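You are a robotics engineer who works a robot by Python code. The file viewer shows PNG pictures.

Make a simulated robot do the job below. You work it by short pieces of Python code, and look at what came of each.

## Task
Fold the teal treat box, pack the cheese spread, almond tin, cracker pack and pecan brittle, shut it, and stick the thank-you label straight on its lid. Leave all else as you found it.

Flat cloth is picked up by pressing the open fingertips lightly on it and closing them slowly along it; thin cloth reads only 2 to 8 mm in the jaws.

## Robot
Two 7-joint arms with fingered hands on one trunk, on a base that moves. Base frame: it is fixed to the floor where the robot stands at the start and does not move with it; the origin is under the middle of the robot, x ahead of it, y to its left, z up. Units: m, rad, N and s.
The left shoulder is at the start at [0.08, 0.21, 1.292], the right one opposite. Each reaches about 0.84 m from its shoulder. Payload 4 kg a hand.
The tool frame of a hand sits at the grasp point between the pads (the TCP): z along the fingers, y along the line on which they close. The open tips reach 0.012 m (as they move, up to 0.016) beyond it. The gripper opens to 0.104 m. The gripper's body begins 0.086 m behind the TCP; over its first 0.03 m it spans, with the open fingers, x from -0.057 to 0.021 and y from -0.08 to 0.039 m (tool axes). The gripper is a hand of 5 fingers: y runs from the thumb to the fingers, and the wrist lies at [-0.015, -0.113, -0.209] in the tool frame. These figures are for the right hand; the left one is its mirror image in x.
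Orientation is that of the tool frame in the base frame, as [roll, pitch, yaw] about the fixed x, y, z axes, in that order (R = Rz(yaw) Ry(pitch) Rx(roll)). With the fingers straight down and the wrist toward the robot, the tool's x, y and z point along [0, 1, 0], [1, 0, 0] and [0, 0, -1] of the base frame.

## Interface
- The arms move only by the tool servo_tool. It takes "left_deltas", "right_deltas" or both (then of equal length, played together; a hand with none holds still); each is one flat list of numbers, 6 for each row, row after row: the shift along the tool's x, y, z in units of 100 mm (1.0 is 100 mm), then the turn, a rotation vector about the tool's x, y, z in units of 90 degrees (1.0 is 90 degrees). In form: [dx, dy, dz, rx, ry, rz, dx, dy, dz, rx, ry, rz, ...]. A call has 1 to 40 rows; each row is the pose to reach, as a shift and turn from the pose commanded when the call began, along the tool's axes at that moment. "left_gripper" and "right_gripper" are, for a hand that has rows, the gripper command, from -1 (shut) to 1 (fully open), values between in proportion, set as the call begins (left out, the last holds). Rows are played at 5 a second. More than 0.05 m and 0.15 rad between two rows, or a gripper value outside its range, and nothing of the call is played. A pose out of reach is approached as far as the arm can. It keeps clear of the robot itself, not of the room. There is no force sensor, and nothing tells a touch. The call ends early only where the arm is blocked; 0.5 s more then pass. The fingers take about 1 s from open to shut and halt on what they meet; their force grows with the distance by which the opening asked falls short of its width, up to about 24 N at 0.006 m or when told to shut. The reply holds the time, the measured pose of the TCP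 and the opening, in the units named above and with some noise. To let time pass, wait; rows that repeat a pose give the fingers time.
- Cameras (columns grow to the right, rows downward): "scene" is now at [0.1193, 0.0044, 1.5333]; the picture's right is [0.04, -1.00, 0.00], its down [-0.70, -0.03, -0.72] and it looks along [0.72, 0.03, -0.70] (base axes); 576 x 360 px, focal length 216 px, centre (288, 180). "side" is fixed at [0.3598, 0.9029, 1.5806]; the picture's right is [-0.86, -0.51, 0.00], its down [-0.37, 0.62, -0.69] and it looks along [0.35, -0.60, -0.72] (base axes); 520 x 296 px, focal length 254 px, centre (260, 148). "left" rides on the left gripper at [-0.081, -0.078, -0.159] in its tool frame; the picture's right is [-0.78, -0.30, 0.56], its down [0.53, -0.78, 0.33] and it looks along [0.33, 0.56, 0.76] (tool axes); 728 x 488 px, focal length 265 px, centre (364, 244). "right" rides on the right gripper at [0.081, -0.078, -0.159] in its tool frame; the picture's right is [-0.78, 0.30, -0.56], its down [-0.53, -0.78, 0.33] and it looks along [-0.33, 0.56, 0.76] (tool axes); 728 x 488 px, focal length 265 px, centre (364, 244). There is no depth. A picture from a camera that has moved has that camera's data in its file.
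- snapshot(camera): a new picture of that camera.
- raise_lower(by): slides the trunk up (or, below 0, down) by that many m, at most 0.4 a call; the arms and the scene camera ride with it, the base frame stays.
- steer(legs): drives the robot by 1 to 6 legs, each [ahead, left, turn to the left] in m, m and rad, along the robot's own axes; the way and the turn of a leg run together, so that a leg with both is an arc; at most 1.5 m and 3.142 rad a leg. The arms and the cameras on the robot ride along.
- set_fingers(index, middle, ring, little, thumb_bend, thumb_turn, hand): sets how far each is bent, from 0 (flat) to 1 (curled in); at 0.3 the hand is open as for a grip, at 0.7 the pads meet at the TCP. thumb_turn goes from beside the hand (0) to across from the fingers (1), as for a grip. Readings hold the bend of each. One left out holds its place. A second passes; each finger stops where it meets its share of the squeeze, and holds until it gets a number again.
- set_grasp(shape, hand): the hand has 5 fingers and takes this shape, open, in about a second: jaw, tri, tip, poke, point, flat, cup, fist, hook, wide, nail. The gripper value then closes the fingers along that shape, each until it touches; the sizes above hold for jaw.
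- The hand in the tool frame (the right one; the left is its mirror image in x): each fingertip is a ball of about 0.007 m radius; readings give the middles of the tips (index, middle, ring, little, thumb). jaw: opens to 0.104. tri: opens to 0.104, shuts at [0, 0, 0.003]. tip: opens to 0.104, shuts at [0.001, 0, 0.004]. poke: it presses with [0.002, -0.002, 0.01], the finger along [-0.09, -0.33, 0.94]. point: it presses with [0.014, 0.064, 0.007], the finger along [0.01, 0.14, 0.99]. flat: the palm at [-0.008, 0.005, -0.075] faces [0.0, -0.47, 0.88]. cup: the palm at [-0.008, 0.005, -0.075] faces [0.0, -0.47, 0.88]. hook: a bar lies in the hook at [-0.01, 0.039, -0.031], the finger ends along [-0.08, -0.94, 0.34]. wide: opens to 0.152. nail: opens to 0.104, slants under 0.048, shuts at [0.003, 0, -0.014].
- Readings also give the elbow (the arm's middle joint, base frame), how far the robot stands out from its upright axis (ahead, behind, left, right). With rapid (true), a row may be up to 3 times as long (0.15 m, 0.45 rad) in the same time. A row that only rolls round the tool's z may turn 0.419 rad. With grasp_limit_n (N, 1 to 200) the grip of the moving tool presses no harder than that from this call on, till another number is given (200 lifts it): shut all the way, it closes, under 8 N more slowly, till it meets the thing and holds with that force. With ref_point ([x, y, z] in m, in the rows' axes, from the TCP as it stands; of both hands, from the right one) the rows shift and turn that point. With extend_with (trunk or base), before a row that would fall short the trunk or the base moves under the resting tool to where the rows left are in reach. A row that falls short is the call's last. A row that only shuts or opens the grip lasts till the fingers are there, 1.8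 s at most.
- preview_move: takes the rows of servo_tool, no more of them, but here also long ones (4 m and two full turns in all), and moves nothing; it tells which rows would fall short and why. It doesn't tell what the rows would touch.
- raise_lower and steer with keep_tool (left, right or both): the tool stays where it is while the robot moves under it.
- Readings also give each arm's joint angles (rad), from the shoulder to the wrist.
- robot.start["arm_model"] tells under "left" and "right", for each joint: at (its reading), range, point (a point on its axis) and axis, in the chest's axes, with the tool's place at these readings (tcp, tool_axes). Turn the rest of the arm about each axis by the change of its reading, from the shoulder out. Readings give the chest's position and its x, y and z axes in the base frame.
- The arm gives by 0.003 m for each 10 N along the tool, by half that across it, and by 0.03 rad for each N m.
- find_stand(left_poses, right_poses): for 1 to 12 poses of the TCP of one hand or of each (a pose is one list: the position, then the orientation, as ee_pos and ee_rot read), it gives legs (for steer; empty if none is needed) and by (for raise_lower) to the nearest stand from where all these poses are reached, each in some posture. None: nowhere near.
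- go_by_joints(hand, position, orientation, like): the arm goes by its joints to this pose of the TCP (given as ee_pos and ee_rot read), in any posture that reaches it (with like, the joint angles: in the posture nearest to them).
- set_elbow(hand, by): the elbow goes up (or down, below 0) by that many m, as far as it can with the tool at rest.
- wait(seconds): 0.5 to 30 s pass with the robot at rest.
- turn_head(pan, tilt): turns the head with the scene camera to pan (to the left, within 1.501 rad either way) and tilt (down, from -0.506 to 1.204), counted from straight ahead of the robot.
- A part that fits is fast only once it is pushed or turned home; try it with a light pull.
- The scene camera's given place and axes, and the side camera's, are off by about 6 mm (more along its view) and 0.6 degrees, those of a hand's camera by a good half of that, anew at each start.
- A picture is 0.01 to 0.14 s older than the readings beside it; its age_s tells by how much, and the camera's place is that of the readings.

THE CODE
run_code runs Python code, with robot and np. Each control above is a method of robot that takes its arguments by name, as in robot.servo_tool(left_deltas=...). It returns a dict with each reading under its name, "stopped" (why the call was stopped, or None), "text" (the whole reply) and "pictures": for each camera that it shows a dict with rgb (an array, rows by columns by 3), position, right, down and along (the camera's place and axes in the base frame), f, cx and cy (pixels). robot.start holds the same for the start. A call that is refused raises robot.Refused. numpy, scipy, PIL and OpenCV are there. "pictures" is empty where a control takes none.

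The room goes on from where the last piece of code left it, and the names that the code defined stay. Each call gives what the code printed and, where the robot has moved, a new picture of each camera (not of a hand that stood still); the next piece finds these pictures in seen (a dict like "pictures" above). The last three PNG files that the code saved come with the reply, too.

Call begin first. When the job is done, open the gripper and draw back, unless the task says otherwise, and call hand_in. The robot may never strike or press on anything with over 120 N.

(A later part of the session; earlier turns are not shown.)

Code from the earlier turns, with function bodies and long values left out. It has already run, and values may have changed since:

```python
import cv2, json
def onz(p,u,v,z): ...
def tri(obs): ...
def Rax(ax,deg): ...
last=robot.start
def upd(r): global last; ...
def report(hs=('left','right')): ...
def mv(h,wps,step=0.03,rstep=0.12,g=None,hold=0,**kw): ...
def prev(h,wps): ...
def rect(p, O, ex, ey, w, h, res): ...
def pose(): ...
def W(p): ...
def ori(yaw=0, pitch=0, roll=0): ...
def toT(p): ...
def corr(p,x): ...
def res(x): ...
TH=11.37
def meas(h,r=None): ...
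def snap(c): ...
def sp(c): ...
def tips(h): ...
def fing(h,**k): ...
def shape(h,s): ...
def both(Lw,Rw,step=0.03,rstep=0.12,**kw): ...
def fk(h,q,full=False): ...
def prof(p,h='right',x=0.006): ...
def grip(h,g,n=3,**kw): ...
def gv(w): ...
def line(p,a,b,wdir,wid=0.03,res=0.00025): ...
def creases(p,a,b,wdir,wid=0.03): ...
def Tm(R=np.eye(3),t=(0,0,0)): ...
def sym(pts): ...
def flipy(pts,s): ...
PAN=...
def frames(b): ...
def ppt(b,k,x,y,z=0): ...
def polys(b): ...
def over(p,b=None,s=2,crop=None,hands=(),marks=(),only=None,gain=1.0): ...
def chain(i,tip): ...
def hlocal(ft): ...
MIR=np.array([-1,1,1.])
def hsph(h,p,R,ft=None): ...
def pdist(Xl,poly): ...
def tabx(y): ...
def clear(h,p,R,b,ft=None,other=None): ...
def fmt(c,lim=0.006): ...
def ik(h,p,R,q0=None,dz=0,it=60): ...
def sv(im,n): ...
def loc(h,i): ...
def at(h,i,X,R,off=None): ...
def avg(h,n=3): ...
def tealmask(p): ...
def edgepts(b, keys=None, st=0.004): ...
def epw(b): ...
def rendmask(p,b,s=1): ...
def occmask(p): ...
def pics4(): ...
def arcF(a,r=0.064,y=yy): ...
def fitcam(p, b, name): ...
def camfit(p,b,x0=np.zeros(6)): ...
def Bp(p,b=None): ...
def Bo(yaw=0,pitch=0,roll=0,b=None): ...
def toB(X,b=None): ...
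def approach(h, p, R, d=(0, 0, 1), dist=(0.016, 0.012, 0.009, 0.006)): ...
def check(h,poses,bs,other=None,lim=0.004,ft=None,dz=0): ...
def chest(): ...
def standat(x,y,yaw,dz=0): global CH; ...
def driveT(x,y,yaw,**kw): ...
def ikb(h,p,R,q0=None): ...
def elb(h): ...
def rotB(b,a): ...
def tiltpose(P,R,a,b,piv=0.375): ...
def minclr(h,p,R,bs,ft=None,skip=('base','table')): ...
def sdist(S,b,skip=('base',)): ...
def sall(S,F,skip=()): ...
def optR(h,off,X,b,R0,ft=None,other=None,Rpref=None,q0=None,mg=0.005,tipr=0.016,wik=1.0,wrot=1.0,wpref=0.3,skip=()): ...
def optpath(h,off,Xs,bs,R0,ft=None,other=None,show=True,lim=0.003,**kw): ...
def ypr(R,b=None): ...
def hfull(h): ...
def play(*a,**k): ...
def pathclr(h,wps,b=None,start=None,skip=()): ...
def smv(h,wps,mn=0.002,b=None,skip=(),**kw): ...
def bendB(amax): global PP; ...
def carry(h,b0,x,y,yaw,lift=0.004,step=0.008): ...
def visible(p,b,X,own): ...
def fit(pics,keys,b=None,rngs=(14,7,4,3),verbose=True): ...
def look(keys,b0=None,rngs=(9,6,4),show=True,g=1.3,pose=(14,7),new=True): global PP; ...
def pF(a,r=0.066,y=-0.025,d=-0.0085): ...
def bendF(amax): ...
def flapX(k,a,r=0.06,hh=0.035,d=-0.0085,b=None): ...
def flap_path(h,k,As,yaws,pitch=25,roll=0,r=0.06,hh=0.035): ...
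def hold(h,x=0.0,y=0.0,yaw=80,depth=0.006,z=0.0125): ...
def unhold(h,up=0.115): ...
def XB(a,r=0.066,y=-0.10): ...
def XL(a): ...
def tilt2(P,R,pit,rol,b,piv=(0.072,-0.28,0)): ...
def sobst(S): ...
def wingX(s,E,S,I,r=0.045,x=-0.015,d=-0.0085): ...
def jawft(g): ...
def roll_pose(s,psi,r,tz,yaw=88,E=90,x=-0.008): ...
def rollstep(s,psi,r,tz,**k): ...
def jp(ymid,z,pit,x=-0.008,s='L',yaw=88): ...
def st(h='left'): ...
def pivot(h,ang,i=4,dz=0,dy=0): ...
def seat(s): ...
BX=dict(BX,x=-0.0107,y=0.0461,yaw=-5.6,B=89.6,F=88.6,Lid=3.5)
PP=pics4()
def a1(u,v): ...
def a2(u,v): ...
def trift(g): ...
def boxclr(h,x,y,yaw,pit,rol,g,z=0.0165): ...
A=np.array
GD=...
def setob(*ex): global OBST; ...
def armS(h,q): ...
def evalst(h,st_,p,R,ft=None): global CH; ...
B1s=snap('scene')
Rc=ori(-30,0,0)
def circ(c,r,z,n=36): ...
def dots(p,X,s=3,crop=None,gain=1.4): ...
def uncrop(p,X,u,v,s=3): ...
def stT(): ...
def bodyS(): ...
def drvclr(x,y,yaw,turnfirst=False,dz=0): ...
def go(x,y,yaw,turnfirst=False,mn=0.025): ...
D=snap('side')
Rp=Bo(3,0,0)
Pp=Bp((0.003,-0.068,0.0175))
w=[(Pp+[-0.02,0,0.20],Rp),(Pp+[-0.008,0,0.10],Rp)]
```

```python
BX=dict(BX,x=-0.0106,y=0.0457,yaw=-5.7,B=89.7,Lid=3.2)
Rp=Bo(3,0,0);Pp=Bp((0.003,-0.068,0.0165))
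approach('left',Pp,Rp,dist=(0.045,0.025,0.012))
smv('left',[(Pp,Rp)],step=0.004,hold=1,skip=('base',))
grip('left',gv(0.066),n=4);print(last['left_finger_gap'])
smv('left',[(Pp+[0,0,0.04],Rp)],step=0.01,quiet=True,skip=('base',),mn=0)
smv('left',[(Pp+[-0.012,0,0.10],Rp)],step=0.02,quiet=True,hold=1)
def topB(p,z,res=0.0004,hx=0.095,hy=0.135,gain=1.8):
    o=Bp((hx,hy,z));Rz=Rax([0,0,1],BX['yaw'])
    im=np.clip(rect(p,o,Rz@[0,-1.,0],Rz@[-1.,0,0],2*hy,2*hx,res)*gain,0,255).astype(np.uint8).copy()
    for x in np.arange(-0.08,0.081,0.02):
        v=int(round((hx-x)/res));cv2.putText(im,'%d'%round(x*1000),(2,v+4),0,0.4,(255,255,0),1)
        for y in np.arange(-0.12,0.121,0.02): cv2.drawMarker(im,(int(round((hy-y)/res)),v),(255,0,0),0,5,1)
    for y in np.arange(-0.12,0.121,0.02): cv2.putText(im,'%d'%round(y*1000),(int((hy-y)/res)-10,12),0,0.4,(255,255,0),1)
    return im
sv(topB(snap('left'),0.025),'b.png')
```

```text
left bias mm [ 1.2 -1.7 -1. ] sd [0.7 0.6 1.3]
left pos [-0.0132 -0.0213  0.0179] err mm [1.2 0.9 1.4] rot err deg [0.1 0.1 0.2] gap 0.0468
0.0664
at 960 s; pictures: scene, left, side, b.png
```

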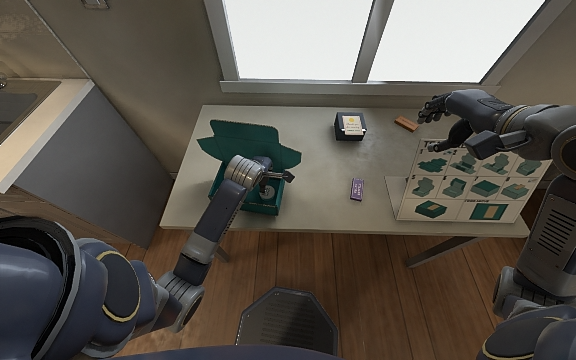

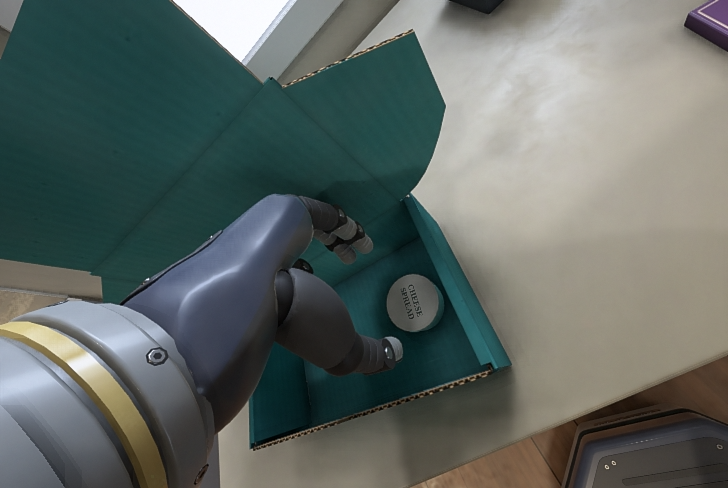

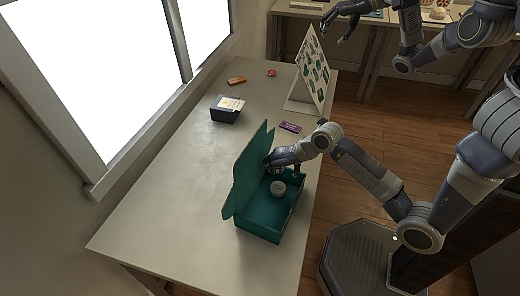

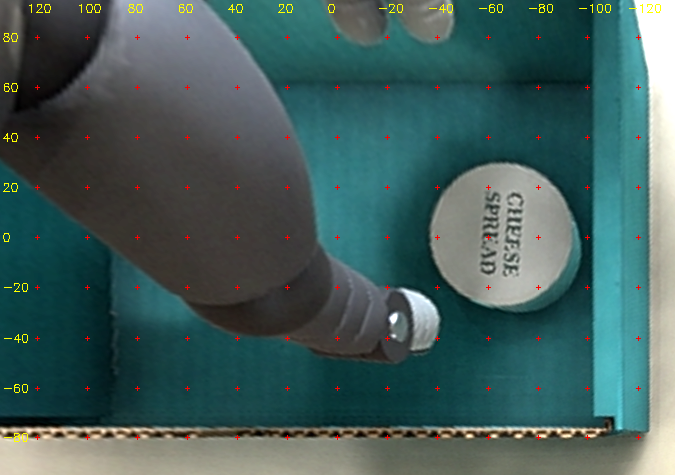

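```python
Fb=frames(BX)
def cyl(S,c,r,z0,z1):
    X=toB(S[:,:3]);dr=np.hypot(X[:,0]-c[0],X[:,1]-c[1])-r;dz=X[:,2]-z1
    return np.hypot(np.maximum(dr,0),np.maximum(dz,0))+np.minimum(np.maximum(dr,dz),0)-S[:,3]
res=[]
for g in (0.004,0.012):
  for yaw in (-120,-110,-100,-90):
    for pit in (0,8,15):
      for rol in (0,10):
        R=Bo(yaw,pit,rol);ft=trift(g);fl=ft*MIR;mid=(fl[1]+fl[4])/2
        cl=[]
        for xx in (-0.044,-0.003):
            p=Bp((xx,-0.0655,0.014))-R@mid
            S,N=hsph('left',p,R,ft);cl.append(sall(S,Fb,('base',)).min())
        d=cyl(S,(0.033,-0.0655),0.0275,0,0.025);parts={str(n):round(d[N==n].min()*1000,1) for n in set(N[d<0.006])}
        res.append((round(min(cl)*1000,1),g,yaw,pit,rol,round((S[:,2]-S[:,3]).min()*1000,1),parts))
for r in sorted(res,key=lambda r:-r[0])[:22]: print(r)
```

```text
(np.float64(11.8), 0.004, -90, 15, 0, np.float64(4.7), {'middle3': np.float64(-2.1), 'middle2': np.float64(2.7)})
(np.float64(9.3), 0.012, -90, 15, 0, np.float64(3.7), {'middle3': np.float64(-0.7), 'middle2': np.float64(5.1)})
(np.float64(7.2), 0.004, -90, 8, 0, np.float64(5.9), {'middle3': np.float64(-2.0), 'middle2': np.float64(2.8)})
(np.float64(4.1), 0.012, -90, 8, 0, np.float64(5.3), {'middle3': np.float64(-0.7), 'middle2': np.float64(5.2)})
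(np.float64(2.0), 0.004, -90, 0, 0, np.float64(5.7), {'middle3': np.float64(-2.0), 'middle2': np.float64(3.5)})
(np.float64(1.8), 0.004, -90, 0, 10, np.float64(3.8), {'middle3': np.float64(-2.1), 'middle2': np.float64(5.0)})
(np.float64(1.5), 0.004, -90, 8, 10, np.float64(5.1), {'middle3': np.float64(-2.2), 'middle2': np.float64(4.4)})
(np.float64(1.5), 0.012, -90, 8, 10, np.float64(4.5), {'middle3': np.float64(-0.8)})
(np.float64(1.1), 0.004, -100, 15, 10, np.float64(3.9), {'thumb3': np.float64(5.0), 'middle3': np.float64(-0.4)})
(np.float64(0.8), 0.012, -100, 15, 10, np.float64(2.9), {'thumb3': np.float64(5.5), 'middle3': np.float64(1.5)})
(np.float64(-0.0), 0.004, -90, 15, 10, np.float64(3.9), {'middle3': np.float64(-2.2), 'middle2': np.float64(4.4)})
(np.float64(-0.1), 0.012, -90, 15, 10, np.float64(2.9), {'middle3': np.float64(-0.9)})
(np.float64(-0.4), 0.004, -100, 8, 10, np.float64(5.1), {'thumb3': np.float64(5.0), 'middle3': np.float64(-0.3)})
(np.float64(-0.7), 0.012, -100, 8, 10, np.float64(4.5), {'thumb3': np.float64(5.5), 'middle3': np.float64(1.6)})
(np.float64(-1.2), 0.012, -90, 0, 0, np.float64(5.7), {'middle3': np.float64(-0.7), 'middle2': np.float64(6.0)})
(np.float64(-1.2), 0.012, -90, 0, 10, np.float64(3.8), {'middle3': np.float64(-0.8)})
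(np.float64(-2.6), 0.004, -110, 8, 10, np.float64(5.1), {'thumb3': np.float64(3.4), 'middle3': np.float64(1.5)})
(np.float64(-2.6), 0.004, -100, 0, 10, np.float64(3.8), {'thumb3': np.float64(5.0), 'middle3': np.float64(-0.3)})
(np.float64(-2.9), 0.012, -100, 0, 10, np.float64(3.8), {'thumb3': np.float64(5.6), 'middle3': np.float64(1.7)})
(np.float64(-3.3), 0.012, -110, 8, 10, np.float64(4.5), {'thumb3': np.float64(3.3), 'middle3': np.float64(4.0)})
(np.float64(-6.0), 0.004, -110, 0, 10, np.float64(3.8), {'thumb3': np.float64(3.4), 'middle3': np.float64(1.5)})
(np.float64(-6.0), 0.004, -110, 15, 10, np.float64(3.9), {'thumb3': np.float64(3.4), 'middle3': np.float64(1.4)})
at 960 s; pictures: none, as the robot has not moved
```

```python
grip('left',gv(0.004),n=5)
Rq=Bo(-88,5,0)
def tipP(x,y,z,R,h='left',i=1): return at(h,i,Bp((x,y,z)),R)
w0=[tipP(-0.03,-0.06,0.125,Bo(-45,3,0)),tipP(-0.043,-0.0655,0.11,Rq),tipP(-0.043,-0.0655,0.045,Rq)]
w1=[tipP(-0.043,-0.0655,0.014,Rq),tipP(-0.002,-0.0665,0.014,Rq)]
print(pathclr('left',w0+w1,skip=('base',)));prev('left',w0+w1)
S,N=hsph('left',*w1[0]);print(cyl(S,(0.001,-0.0655),0.0285,0,0.025).min(),(S[:,2]-S[:,3]).min())
smv('left',w0,step=0.02,quiet=True)
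approach('left',*w1[0],dist=(0.025,0.018,0.01))
smv('left',w1,step=0.004,skip=('base',))
smv('left',[tipP(-0.012,-0.0655,0.016,Rq),tipP(-0.02,-0.06,0.11,Rq)],step=0.015,quiet=True,skip=('base',),hold=1)
sv(topB(snap('left'),0.025),'b.png')
```

```text
(np.float64(0.006653480902336693), (39, 46, 'thumb3', 'obst'), np.float64(0.2885615073185675))
every row is in reach
left fingertips at the last pose, as now bent (base frame): [[0.556, 0.417, 0.814], [0.574, 0.419, 0.814], [0.587, 0.442, 0.871], [0.597, 0.447, 0.878], [0.562, 0.437, 0.813]]
0.007937873052745813 0.006653480902336693
left bias mm [-1.2  1.3  0.3] sd [0.3 0.5 0.3]
left pos [-0.0262 -0.0101  0.0183] err mm [1.3 0.3 1. ] rot err deg [ 0.1  0.1 -0. ] gap 0.0059
at 974 s; pictures: scene, left, side, b.png
```

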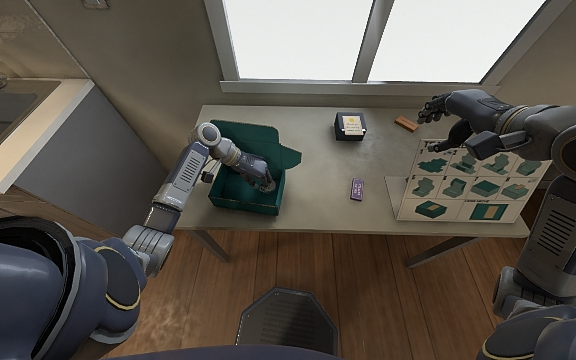

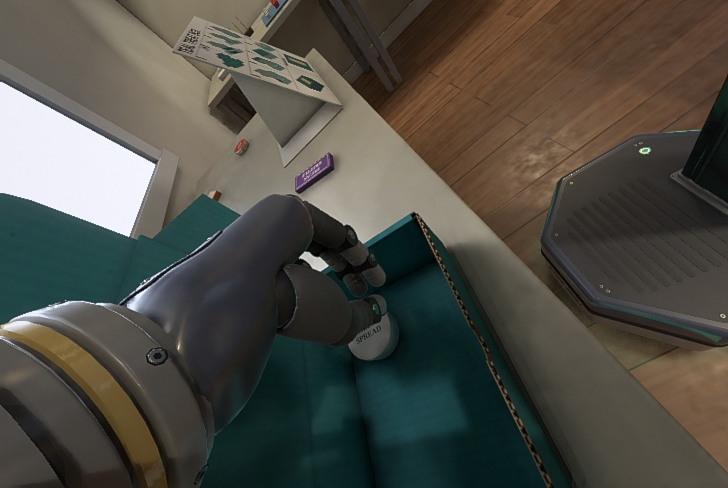

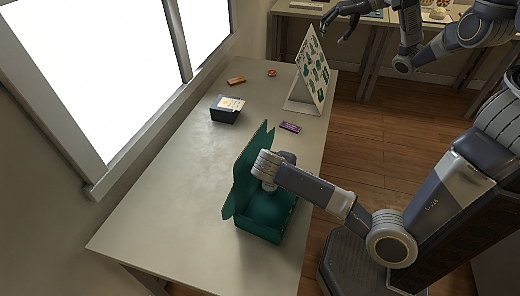

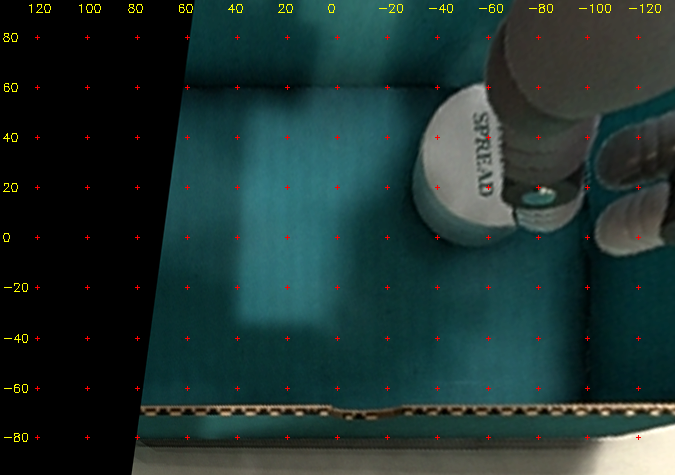

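```python
w=[(Bp((-0.04,-0.05,0.2)),Bo(-50,5,0)),(A([-0.075,0.02,0.33]),ori(-28,15,0)),(A([-0.055,0.03,0.42]),ori(-25,22,0))]
prev('left',w);smv('left',w,step=0.03,quiet=True);print(elb('left'),last['left_joint angles'])
shape('right','tri');grip('right',gv(0.08),n=3)
upd(robot.turn_head(pan=-0.5,tilt=1.0))
S1=snap('scene');sv(over(S1,None,2,gain=1.5),'b.png')
setob('tin')
for st_ in [(-0.25,-1.27,60,0.03),(-0.22,-1.27,60,0.03),(-0.30,-1.22,50,0.0)]:
    evalst('right',st_,A([0.2476,-0.7776,0.0135]),ori(75,0,0),trift(0.08))
```

```text
every row is in reach
left fingertips at the last pose, as now bent (base frame): [[0.537, 0.449, 1.219], [0.542, 0.467, 1.219], [0.51, 0.491, 1.268], [0.508, 0.503, 1.274], [0.522, 0.462, 1.213]]
[-0.2851  0.2199  0.2951] [0.813, 0.771, -0.572, 2.267, 0.822, -1.707, 0.15]
(-0.25, -1.27, 60, 0.03) hand 0.024 e0.000 m0.41 d0.58 elb[ 0.06 -1.13  0.3 ] clr0.060 | e0.000 m0.41 d0.58 elb[ 0.11 -1.15  0.31] clr0.076 | e0.000 m0.41 d0.58 elb[ 0.14 -1.16  0.32] clr0.083
(-0.22, -1.27, 60, 0.03) hand 0.024 e0.000 m0.55 d0.56 elb[ 0.07 -1.14  0.28] clr0.065 | e0.000 m0.55 d0.56 elb[ 0.13 -1.17  0.29] clr0.081 | e0.000 m0.55 d0.56 elb[ 0.17 -1.17  0.31] clr0.088
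(-0.3, -1.22, 50, 0.0) hand 0.024 e0.000 m0.33 d0.58 elb[ 0.04 -1.11  0.29] clr0.050 | e0.000 m0.33 d0.58 elb[ 0.08 -1.14  0.3 ] clr0.065 | e0.000 m0.33 d0.58 elb[ 0.1  -1.15  0.31] clr0.072
at 983 s; pictures: scene, right, left, side, b.png
```

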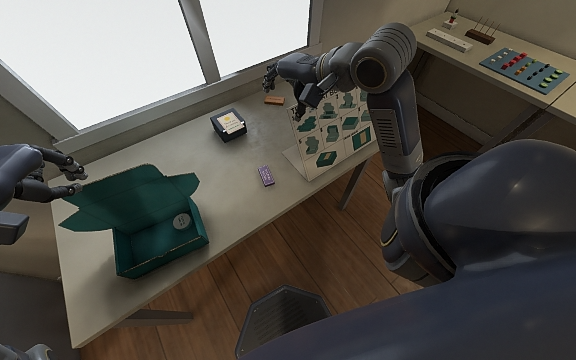

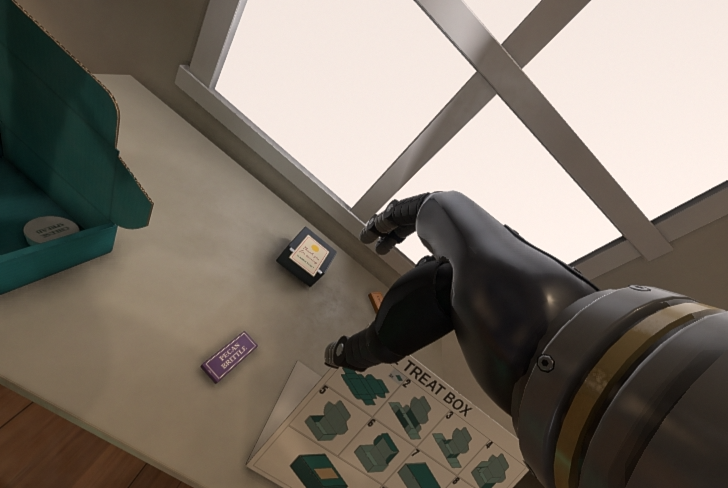

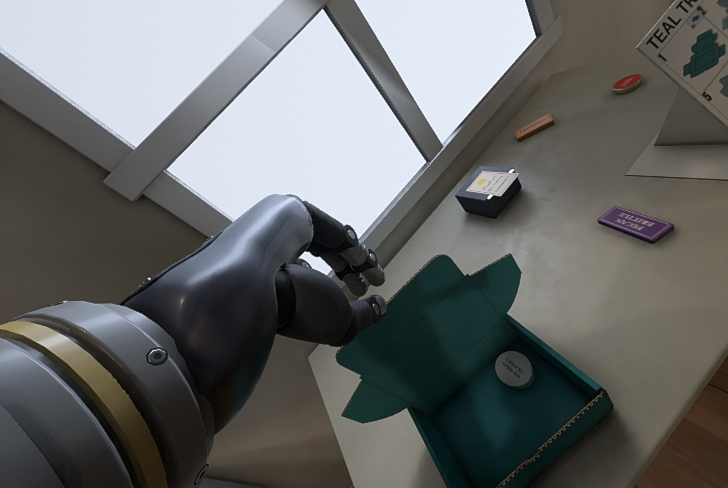

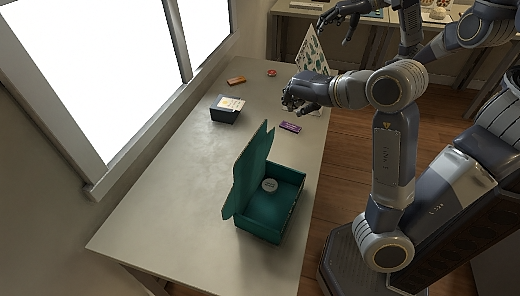

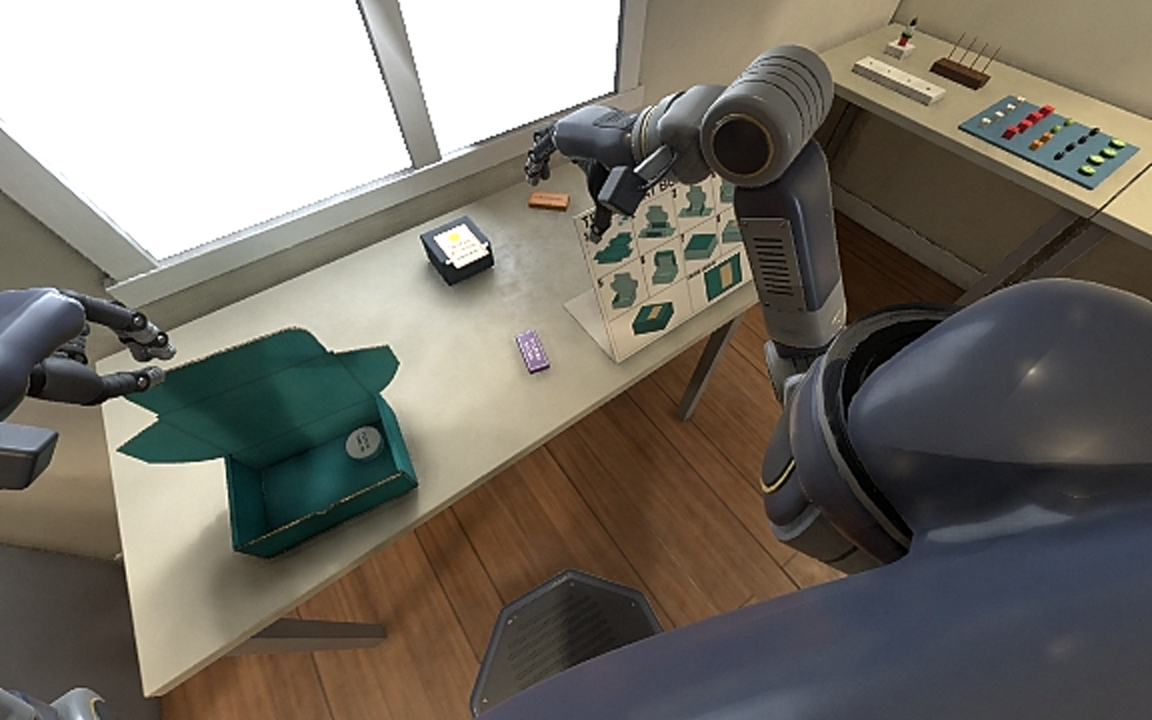

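```python
leg=onz(S1,343,209,-0.8);print('leg',leg.round(3),'other leg',onz(S1,480,151,-0.8).round(2))
setob()
go(-0.52,-1.05,60)
upd(robot.turn_head(pan=-0.3,tilt=1.1))
print(stT(),drvclr(-0.24,-1.27,60))
```

```text
leg [-0.068 -0.921 -0.8  ] other leg [-0.32 -2.37 -0.8 ]
drive clearance (0.117, (array([-0.52, -1.05, 41.11]), array([-0.02, -0.91,  0.42,  0.04])))
None [ 0.276  -0.6981  1.237 ]
(np.float64(-0.5314542156726869), np.float64(-1.055447540325546), np.float64(59.39028769865667)) (0.11, (array([-0.41, -1.14, 59.39]), array([ 0.02, -0.86,  0.42,  0.04])))
at 992 s; pictures: scene, right, left, side
```

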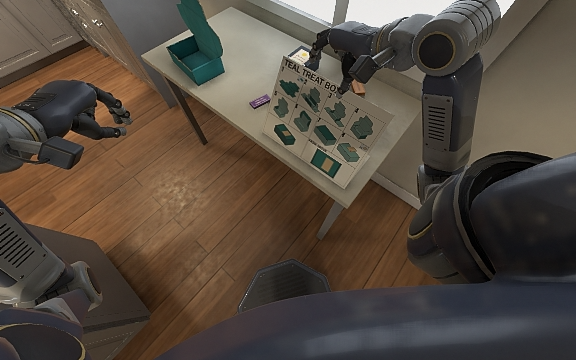

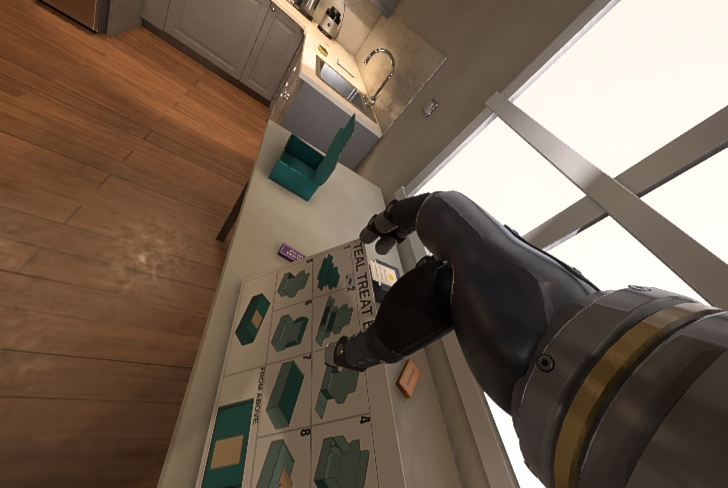

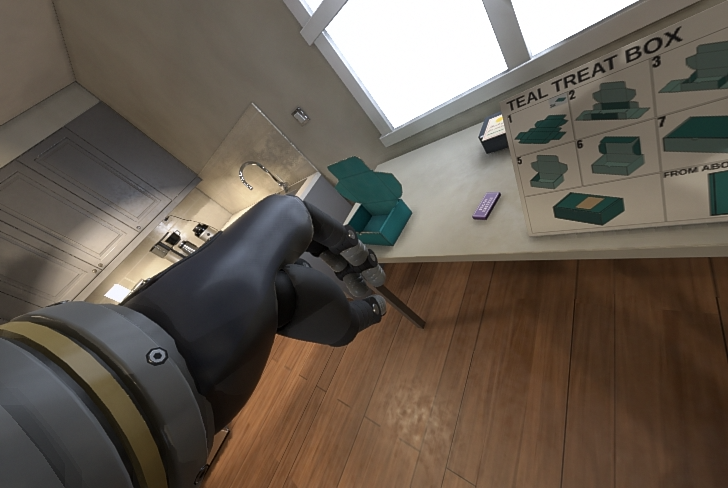

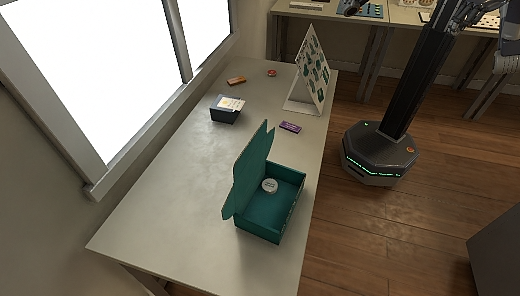

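```python
go(-0.245,-1.27,60)
print(stT());report()
setob('tin')
Rt=ori(75,0,0);T0=A([0.2476,-0.7776,0.0])
w=[(T0+[0,-0.02,0.30],ori(75,8,0)),(T0+[0,0,0.16],Rt)]
prev('right',w+[(T0+[0,0,0.0135],Rt)])
smv('right',w,step=0.025,quiet=True,hold=1);C1=snap('right');print(elb('right'),sobst(hfull('right')[0]).min())
smv('right',[(T0+[0,0,0.07],Rt)],step=0.02,quiet=True,hold=1);C2=snap('right');print(elb('right'),sobst(hfull('right')[0]).min())
X=circ(T0,0.0265,0.02)+circ(T0,0.0265,0.0)
sv(np.hstack([dots(P_,X) for P_ in (C2,C1,snap('scene'))]),'b.png')
```

```text
drive clearance (0.11, (array([-0.41, -1.14, 59.39]), array([ 0.02, -0.86,  0.42,  0.04])))
None [ 0.603  -0.8495  1.258 ]
(np.float64(-0.24071935159634014), np.float64(-1.2683423472385098), np.float64(60.70809062745756))
left pos [-0.1861 -0.7802  0.4192] err mm [0. 0. 0.] rot err deg [0. 0. 0.] gap 0.0059
right pos [ 0.1844 -0.9723  0.4216] err mm [0. 0. 0.] rot err deg [0. 0. 0.] gap 0.082
every row is in reach
right fingertips at the last pose, as now bent (base frame): [[0.979, -0.225, 0.808], [0.997, -0.226, 0.808], [1.009, -0.281, 0.867], [1.02, -0.282, 0.874], [0.982, -0.32, 0.809]]
[ 0.1714 -1.1843  0.3202] 0.05149026005139795
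[ 0.1539 -1.1827  0.3094] 0.03528967759752569
at 1000 s; pictures: scene, right, left, side, b.png
```

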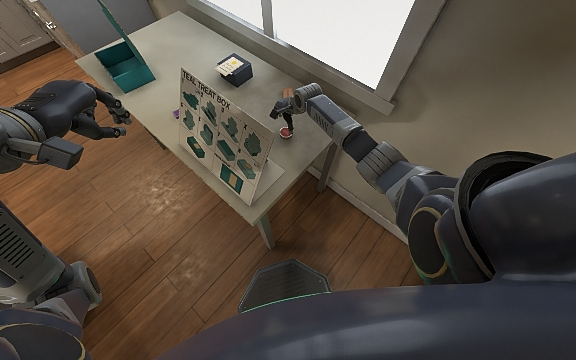

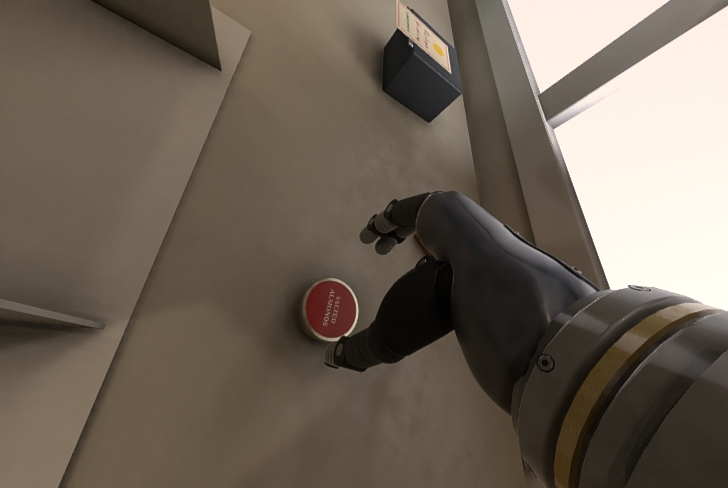

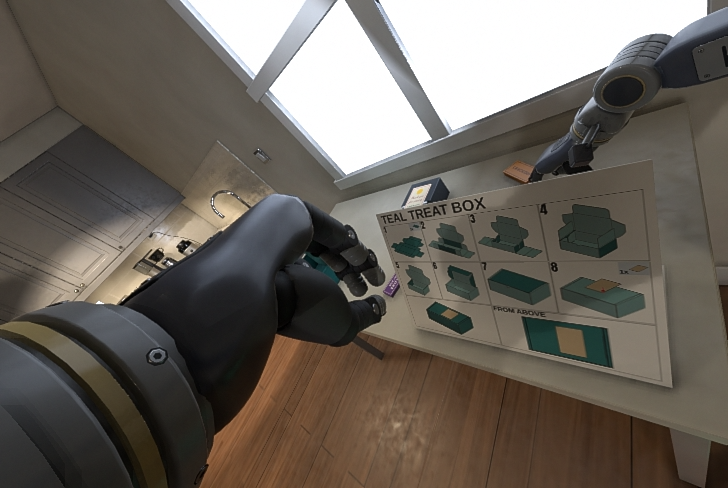

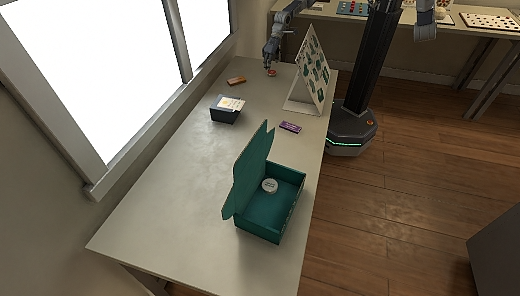

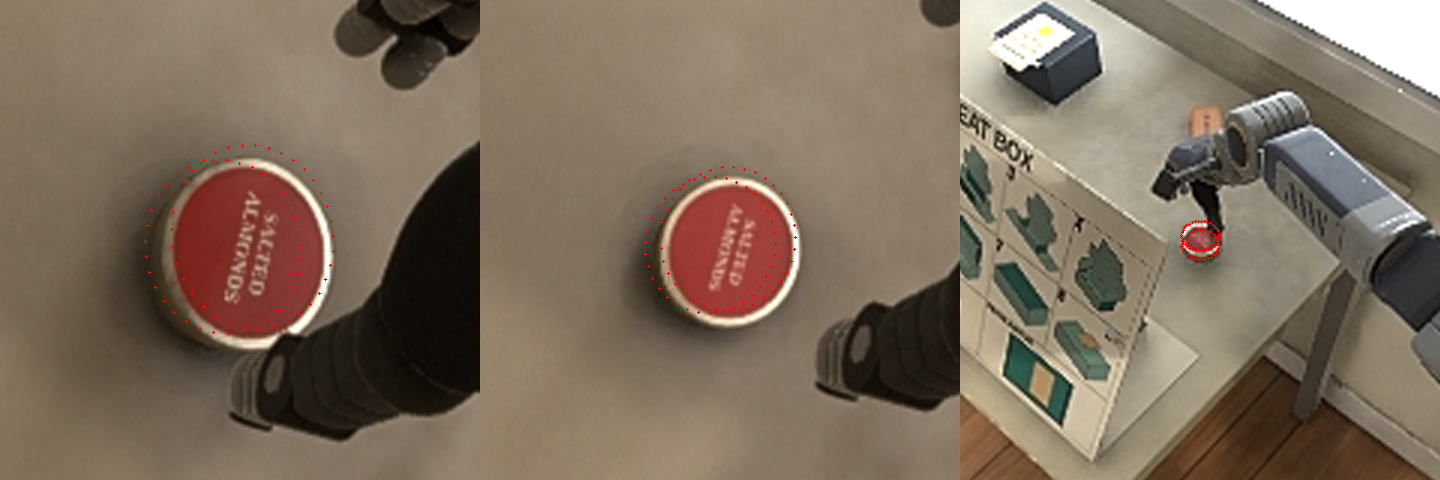

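```python
obs=[uncrop(C2,X,247,252),uncrop(C1,X,249,251)]
for z in (0.016,0.020): print(z,[onz(*o,z).round(4) for o in obs])
print(tri(obs+[a1(519,170),a2(667,773)]))
c=onz(*obs[0],0.018);T1=A([c[0],c[1],0.0135])
approach('right',T1,Rt,dist=(0.045,0.035,0.025))
smv('right',[(T1,Rt)],step=0.008,hold=1,mn=0.001);print(elb('right'))
grip('right',-1,n=6,grasp_limit_n=10);print(last['right_finger_gap'],np.array(last['right_fingertips']).round(4)[[0,1,4]]);zg=meas('right')[0][2];print(zg)
mv('right',[(T1+[0,0,0.03],Rt)],step=0.008,quiet=True);print(last['right_finger_gap'])
mv('right',[(T1+[0,-0.005,0.14],Rt)],step=0.02,quiet=True);print(last['right_finger_gap'])
```

```text
0.016 [array([ 0.2471, -0.7827,  0.016 ]), array([ 0.2495, -0.7825,  0.016 ])]
0.02 [array([ 0.2452, -0.7836,  0.02  ]), array([ 0.2482, -0.7833,  0.02  ])]
(array([ 0.2488, -0.7824,  0.0151]), [array([1.4, 0.3]), array([-0.8, -0.1]), array([0.1, 0.3]), array([ 0.1, -0.3])])
right bias mm [-1.   0.6 -2.1] sd [0.1 0.6 0.2]
right pos [ 0.2464 -0.7832  0.0149] err mm [ 0.3 -0.1  1.4] rot err deg [-0.2  0.1 -0. ] gap 0.0821
[ 0.1414 -1.1755  0.3022]
0.046 [[ 0.0091  0.0287  0.0041]
 [-0.0094  0.0295  0.0045]
 [-0.0003 -0.033   0.0031]]
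0.014599999999999946
0.0458
0.046
at 1008 s; pictures: scene, right, side
```

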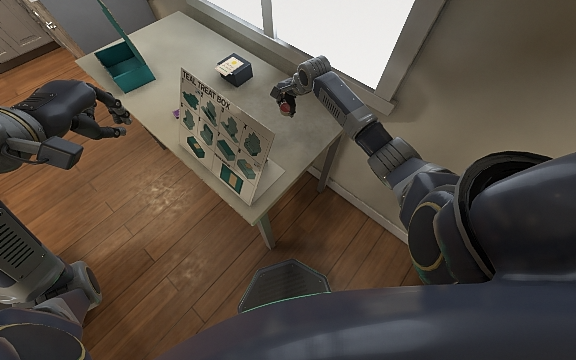

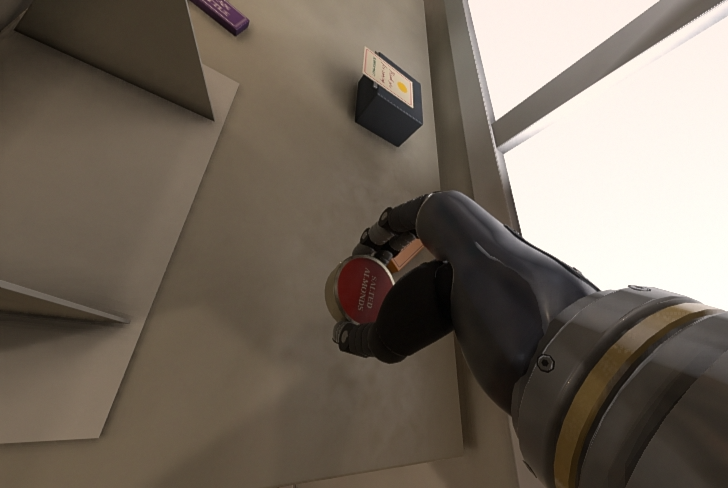

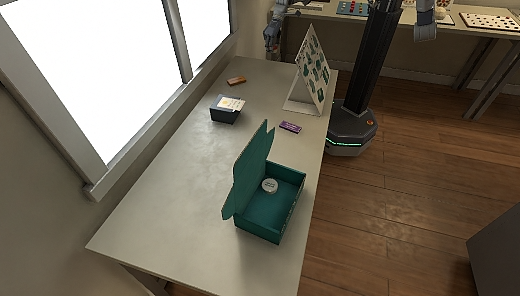

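```python
del GD['tin'];setob()
w=[(A([0.24,-0.82,0.28]),Rt),(A([0.17,-0.93,0.39]),ori(78,8,0))]
prev('right',w);smv('right',w,step=0.025,quiet=True);print(elb('right'),last['right_finger_gap'])
go(-0.52,-1.05,0)
go(-0.52,0.10,0)
upd(robot.turn_head(pan=-0.1,tilt=1.0))
print(stT(),last['right_finger_gap']);report()
b=look([],rngs=(6,4,3),pose=None)
```

```text
every row is in reach
right fingertips at the last pose, as now bent (base frame): [[0.931, -0.408, 1.191], [0.949, -0.406, 1.191], [0.964, -0.45, 1.255], [0.976, -0.452, 1.26], [0.939, -0.469, 1.184]]
[ 0.2132 -1.2466  0.3445] 0.0455
drive clearance (0.082, (array([-0.33, -1.2 , 60.71]), array([ 0.08, -0.85,  0.39,  0.04])))
None [ 0.2784 -0.6895  0.188 ]
drive clearance (0.082, (array([-0.52,  0.1 ,  0.  ]), array([-0.01, -0.09,  0.39,  0.04])))
None [0.0585 0.4339 0.207 ]
(np.float64(-0.5215186182857435), np.float64(0.09721526114961447), np.float64(0.4902263592080409)) 0.0445
left pos [-0.0665  0.2915  0.419 ] err mm [-0.  -0.6 -0.5] rot err deg [ 0.   0.  -0.1] gap 0.0059
right pos [-0.0178 -0.0943  0.3925] err mm [ 0.8  0.9 -0.1] rot err deg [0. 0. 0.] gap 0.0445
fit x=-10.9(0.3) y=47.9(0.4) yaw=-5.8(0.2) n [489, 512, 619, 281] med 0.51
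at 1024 s; pictures: scene, right, left, side, b.png
```

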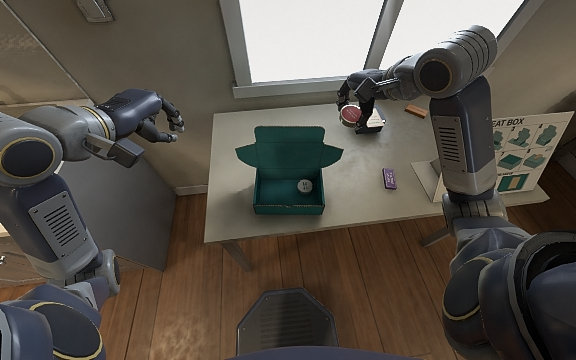

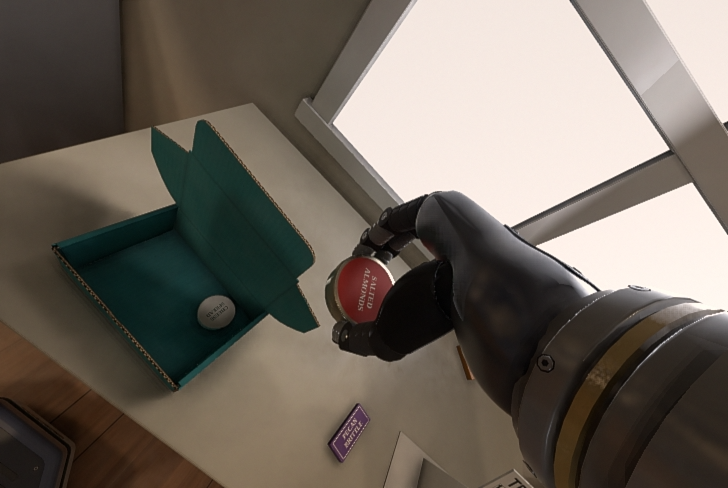

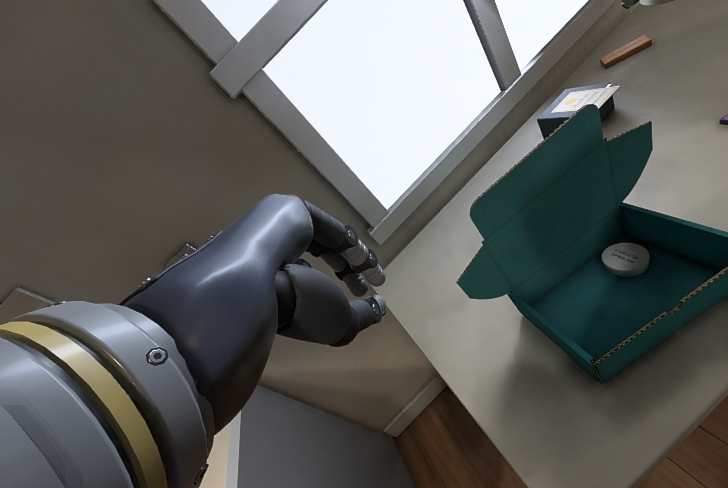

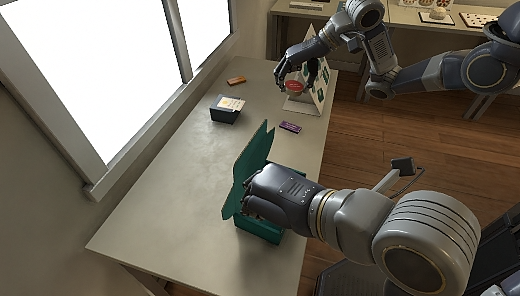

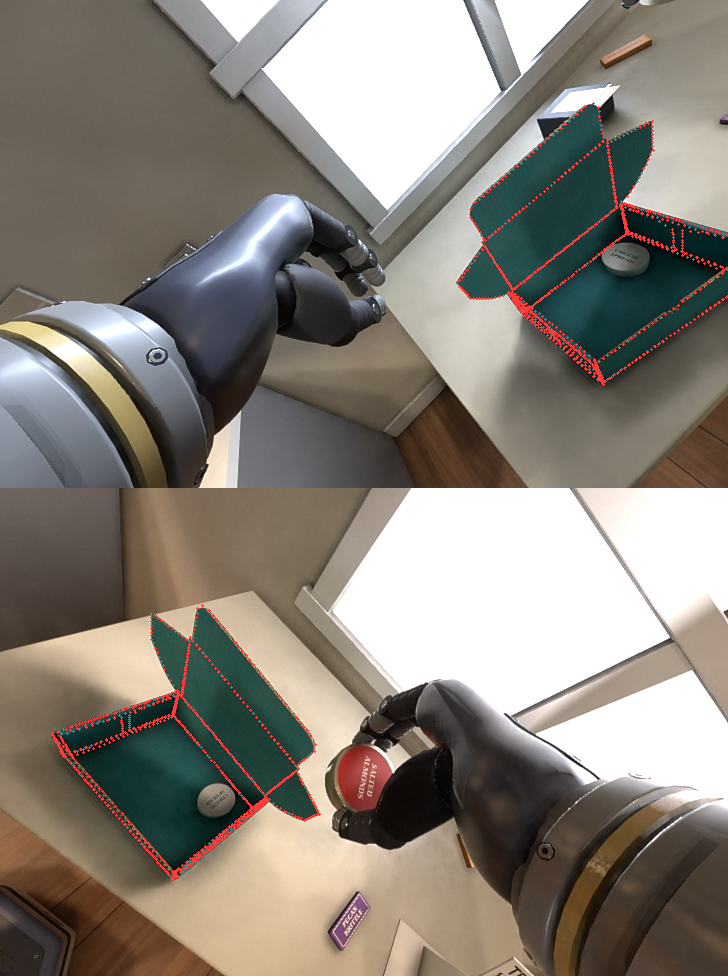

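```python
BX=dict(BX,x=-0.0107,y=0.0470,yaw=-5.7)
ch=toB(onz(PP[1],216,311,0.025));print('cheese',ch.round(4),toB(onz(PP[0],626,254,0.025)).round(4))
Fb=frames(BX)
for yaw in (90,80,70):
    print(yaw,[[int(boxclr('right',x,y,yaw,0,0,0.060)*1000) for y in (-0.04,-0.045,-0.05,-0.055)] for x in (-0.03,-0.034)])
Rp=Bo(82,0,0);Pp=Bp((-0.032,-0.046,0.0166))
S,N=hsph('right',Pp,Rp,trift(0.06));print('to cheese',cyl(S,ch,0.029,0,0.025).min(),np.hypot(ch[0]+0.032,ch[1]+0.046)-0.029-0.026)
w=[(Pp+[-0.02,-0.04,0.30],Bo(55,0,0)),(Pp+[0,0,0.16],Rp),(Pp+[0,0,0.10],Rp)]
print(pathclr('right',w));prev('right',w+[(Pp,Rp)])
smv('right',w,step=0.025,quiet=True,hold=1);print(elb('right'),last['right_finger_gap'])
b=look([],rngs=(5,3),pose=None)
```

```text
cheese [ 0.0311 -0.06    0.025 ] [ 0.0352 -0.0661  0.025 ]
90 [[11, 6, 1, -3], [11, 6, 1, -3]]
80 [[12, 7, 2, -2], [12, 7, 2, -2]]
70 [[15, 10, 5, 0], [14, 10, 5, 0]]
to cheese 0.023185934975816353 0.009659408740173427
(np.float64(0.04107128650661515), (40, 41, 'thumb3', 'box'), np.float64(0.25856660142482557))
every row is in reach
right fingertips at the last pose, as now bent (base frame): [[0.535, 0.464, 0.812], [0.553, 0.465, 0.812], [0.567, 0.432, 0.881], [0.579, 0.429, 0.886], [0.541, 0.404, 0.813]]
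[-0.3334 -0.23    0.2658] 0.0443
fit x=-10.2(0.2) y=47.4(0.3) yaw=-5.8(0.1) n [398, 431, 510, 264] med 0.45
at 1027 s; pictures: scene, right, side, b.png
```

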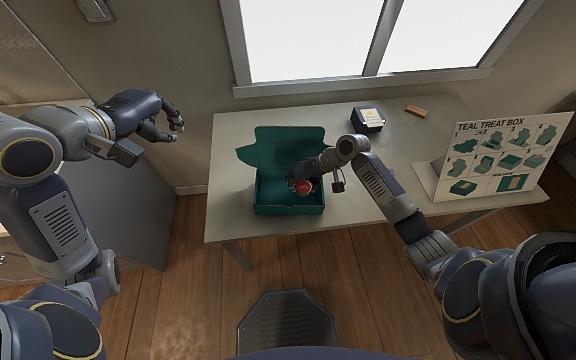

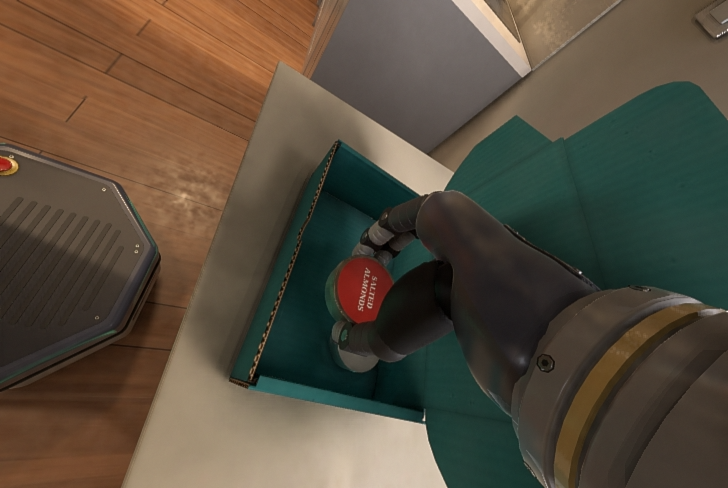

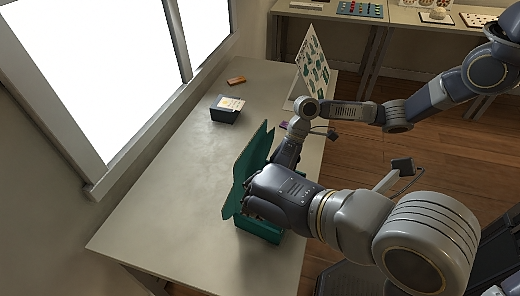

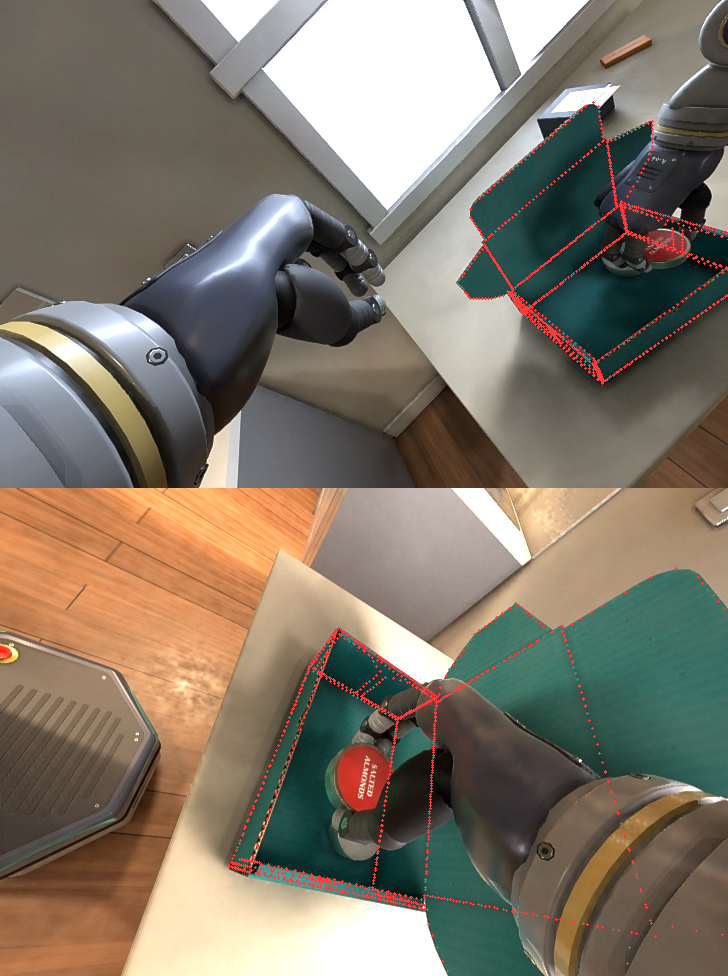

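```python
Pp=Bp((-0.032,-0.045,0.0168))
approach('right',Pp,Rp,dist=(0.045,0.03,0.015))
smv('right',[(Pp,Rp)],step=0.004,hold=1,skip=('base',))
grip('right',gv(0.061),n=4);print(last['right_finger_gap'])
smv('right',[(Pp+[0,0,0.05],Rp)],step=0.01,quiet=True,skip=('base',),mn=0)
smv('right',[(Pp+[0,0.03,0.06],Rp)],step=0.015,quiet=True,hold=1)
Q=snap('right');sv(topB(Q,0.018),'b.png')
grip('right',gv(0.004),n=5)
```

```text
right bias mm [-0.   0.5  0.9] sd [0.4 0.2 0.6]
right pos [-0.0461  0.0058  0.0167] err mm [ 0.9  0.4 -0.1] rot err deg [ 0.  -0.1  0.1] gap 0.0443
0.0635
at 1038 s; pictures: scene, right, side, b.png
```

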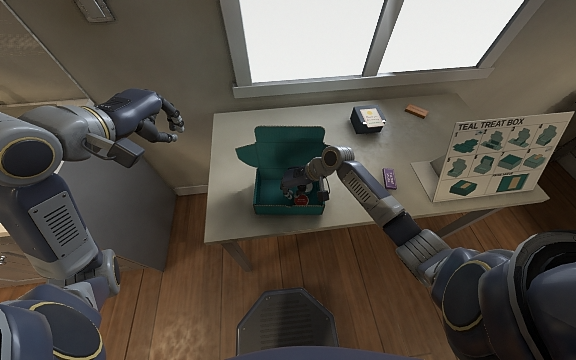

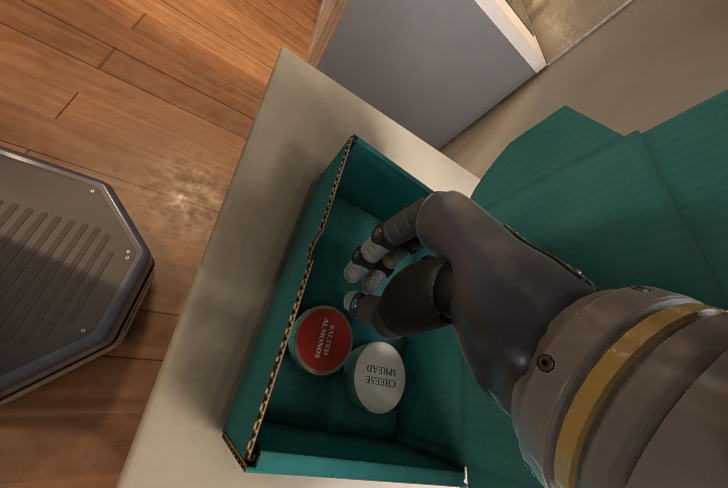

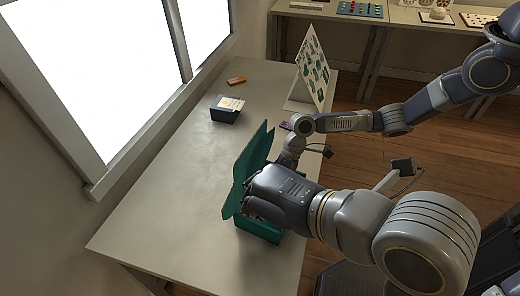

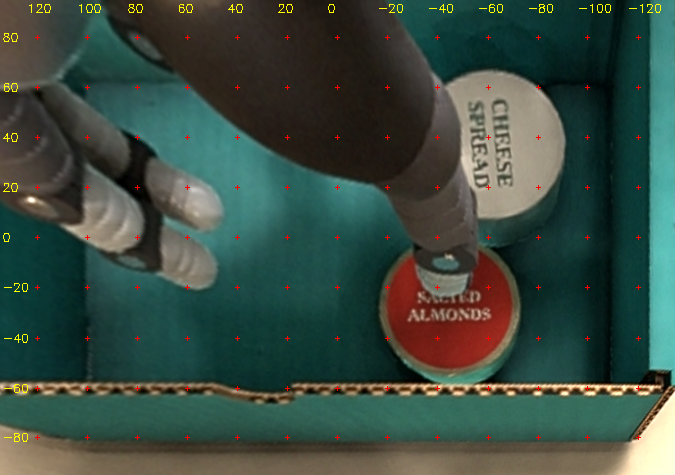

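```python
Rq=Bo(85,-8,0)
def tp(x,y,z): return at('right',4,Bp((x,y,z)),Rq)
for y in (-0.004,-0.008,-0.011):
    S,N=hsph('right',*tp(-0.026,y,0.0135));d=cyl(S,(-0.028,-0.045),0.027,0,0.018);print(y,N[d.argmin()],round(d.min(),4),round((S[:,2]-S[:,3]).min(),4))
w1=[tp(-0.026,-0.002,0.0145),tp(-0.0285,-0.032,0.0145)]
print(pathclr('right',[tp(-0.026,-0.002,0.05)]+w1,skip=('base',)))
S,N=hsph('right',*w1[1]);print('cheese',cyl(S,(0.033,-0.062),0.029,0,0.025).min())
smv('right',[tp(-0.026,-0.002,0.05)],step=0.015,quiet=True)
smv('right',w1,step=0.004,skip=('base',))
smv('right',[tp(-0.028,-0.02,0.02),tp(-0.028,0.0,0.07)],step=0.015,quiet=True,skip=('base',),hold=1)
Q=snap('right');sv(topB(Q,0.018),'b.png')
```

```text
-0.004 thumb3 0.0004 0.0021
-0.008 thumb3 -0.0021 0.0021
-0.011 thumb3 -0.0046 0.0021
(np.float64(0.003068703342444288), (9, 14, 'index3', 'obst'), np.float64(0.28949849032081276))
cheese 0.02815794937940605
right pos [-0.0403  0.027   0.0164] err mm [ 0.5 -0.5  0.3] rot err deg [-0.1 -0.2  0.2] gap 0.0053
at 1044 s; pictures: scene, right, side, b.png
```

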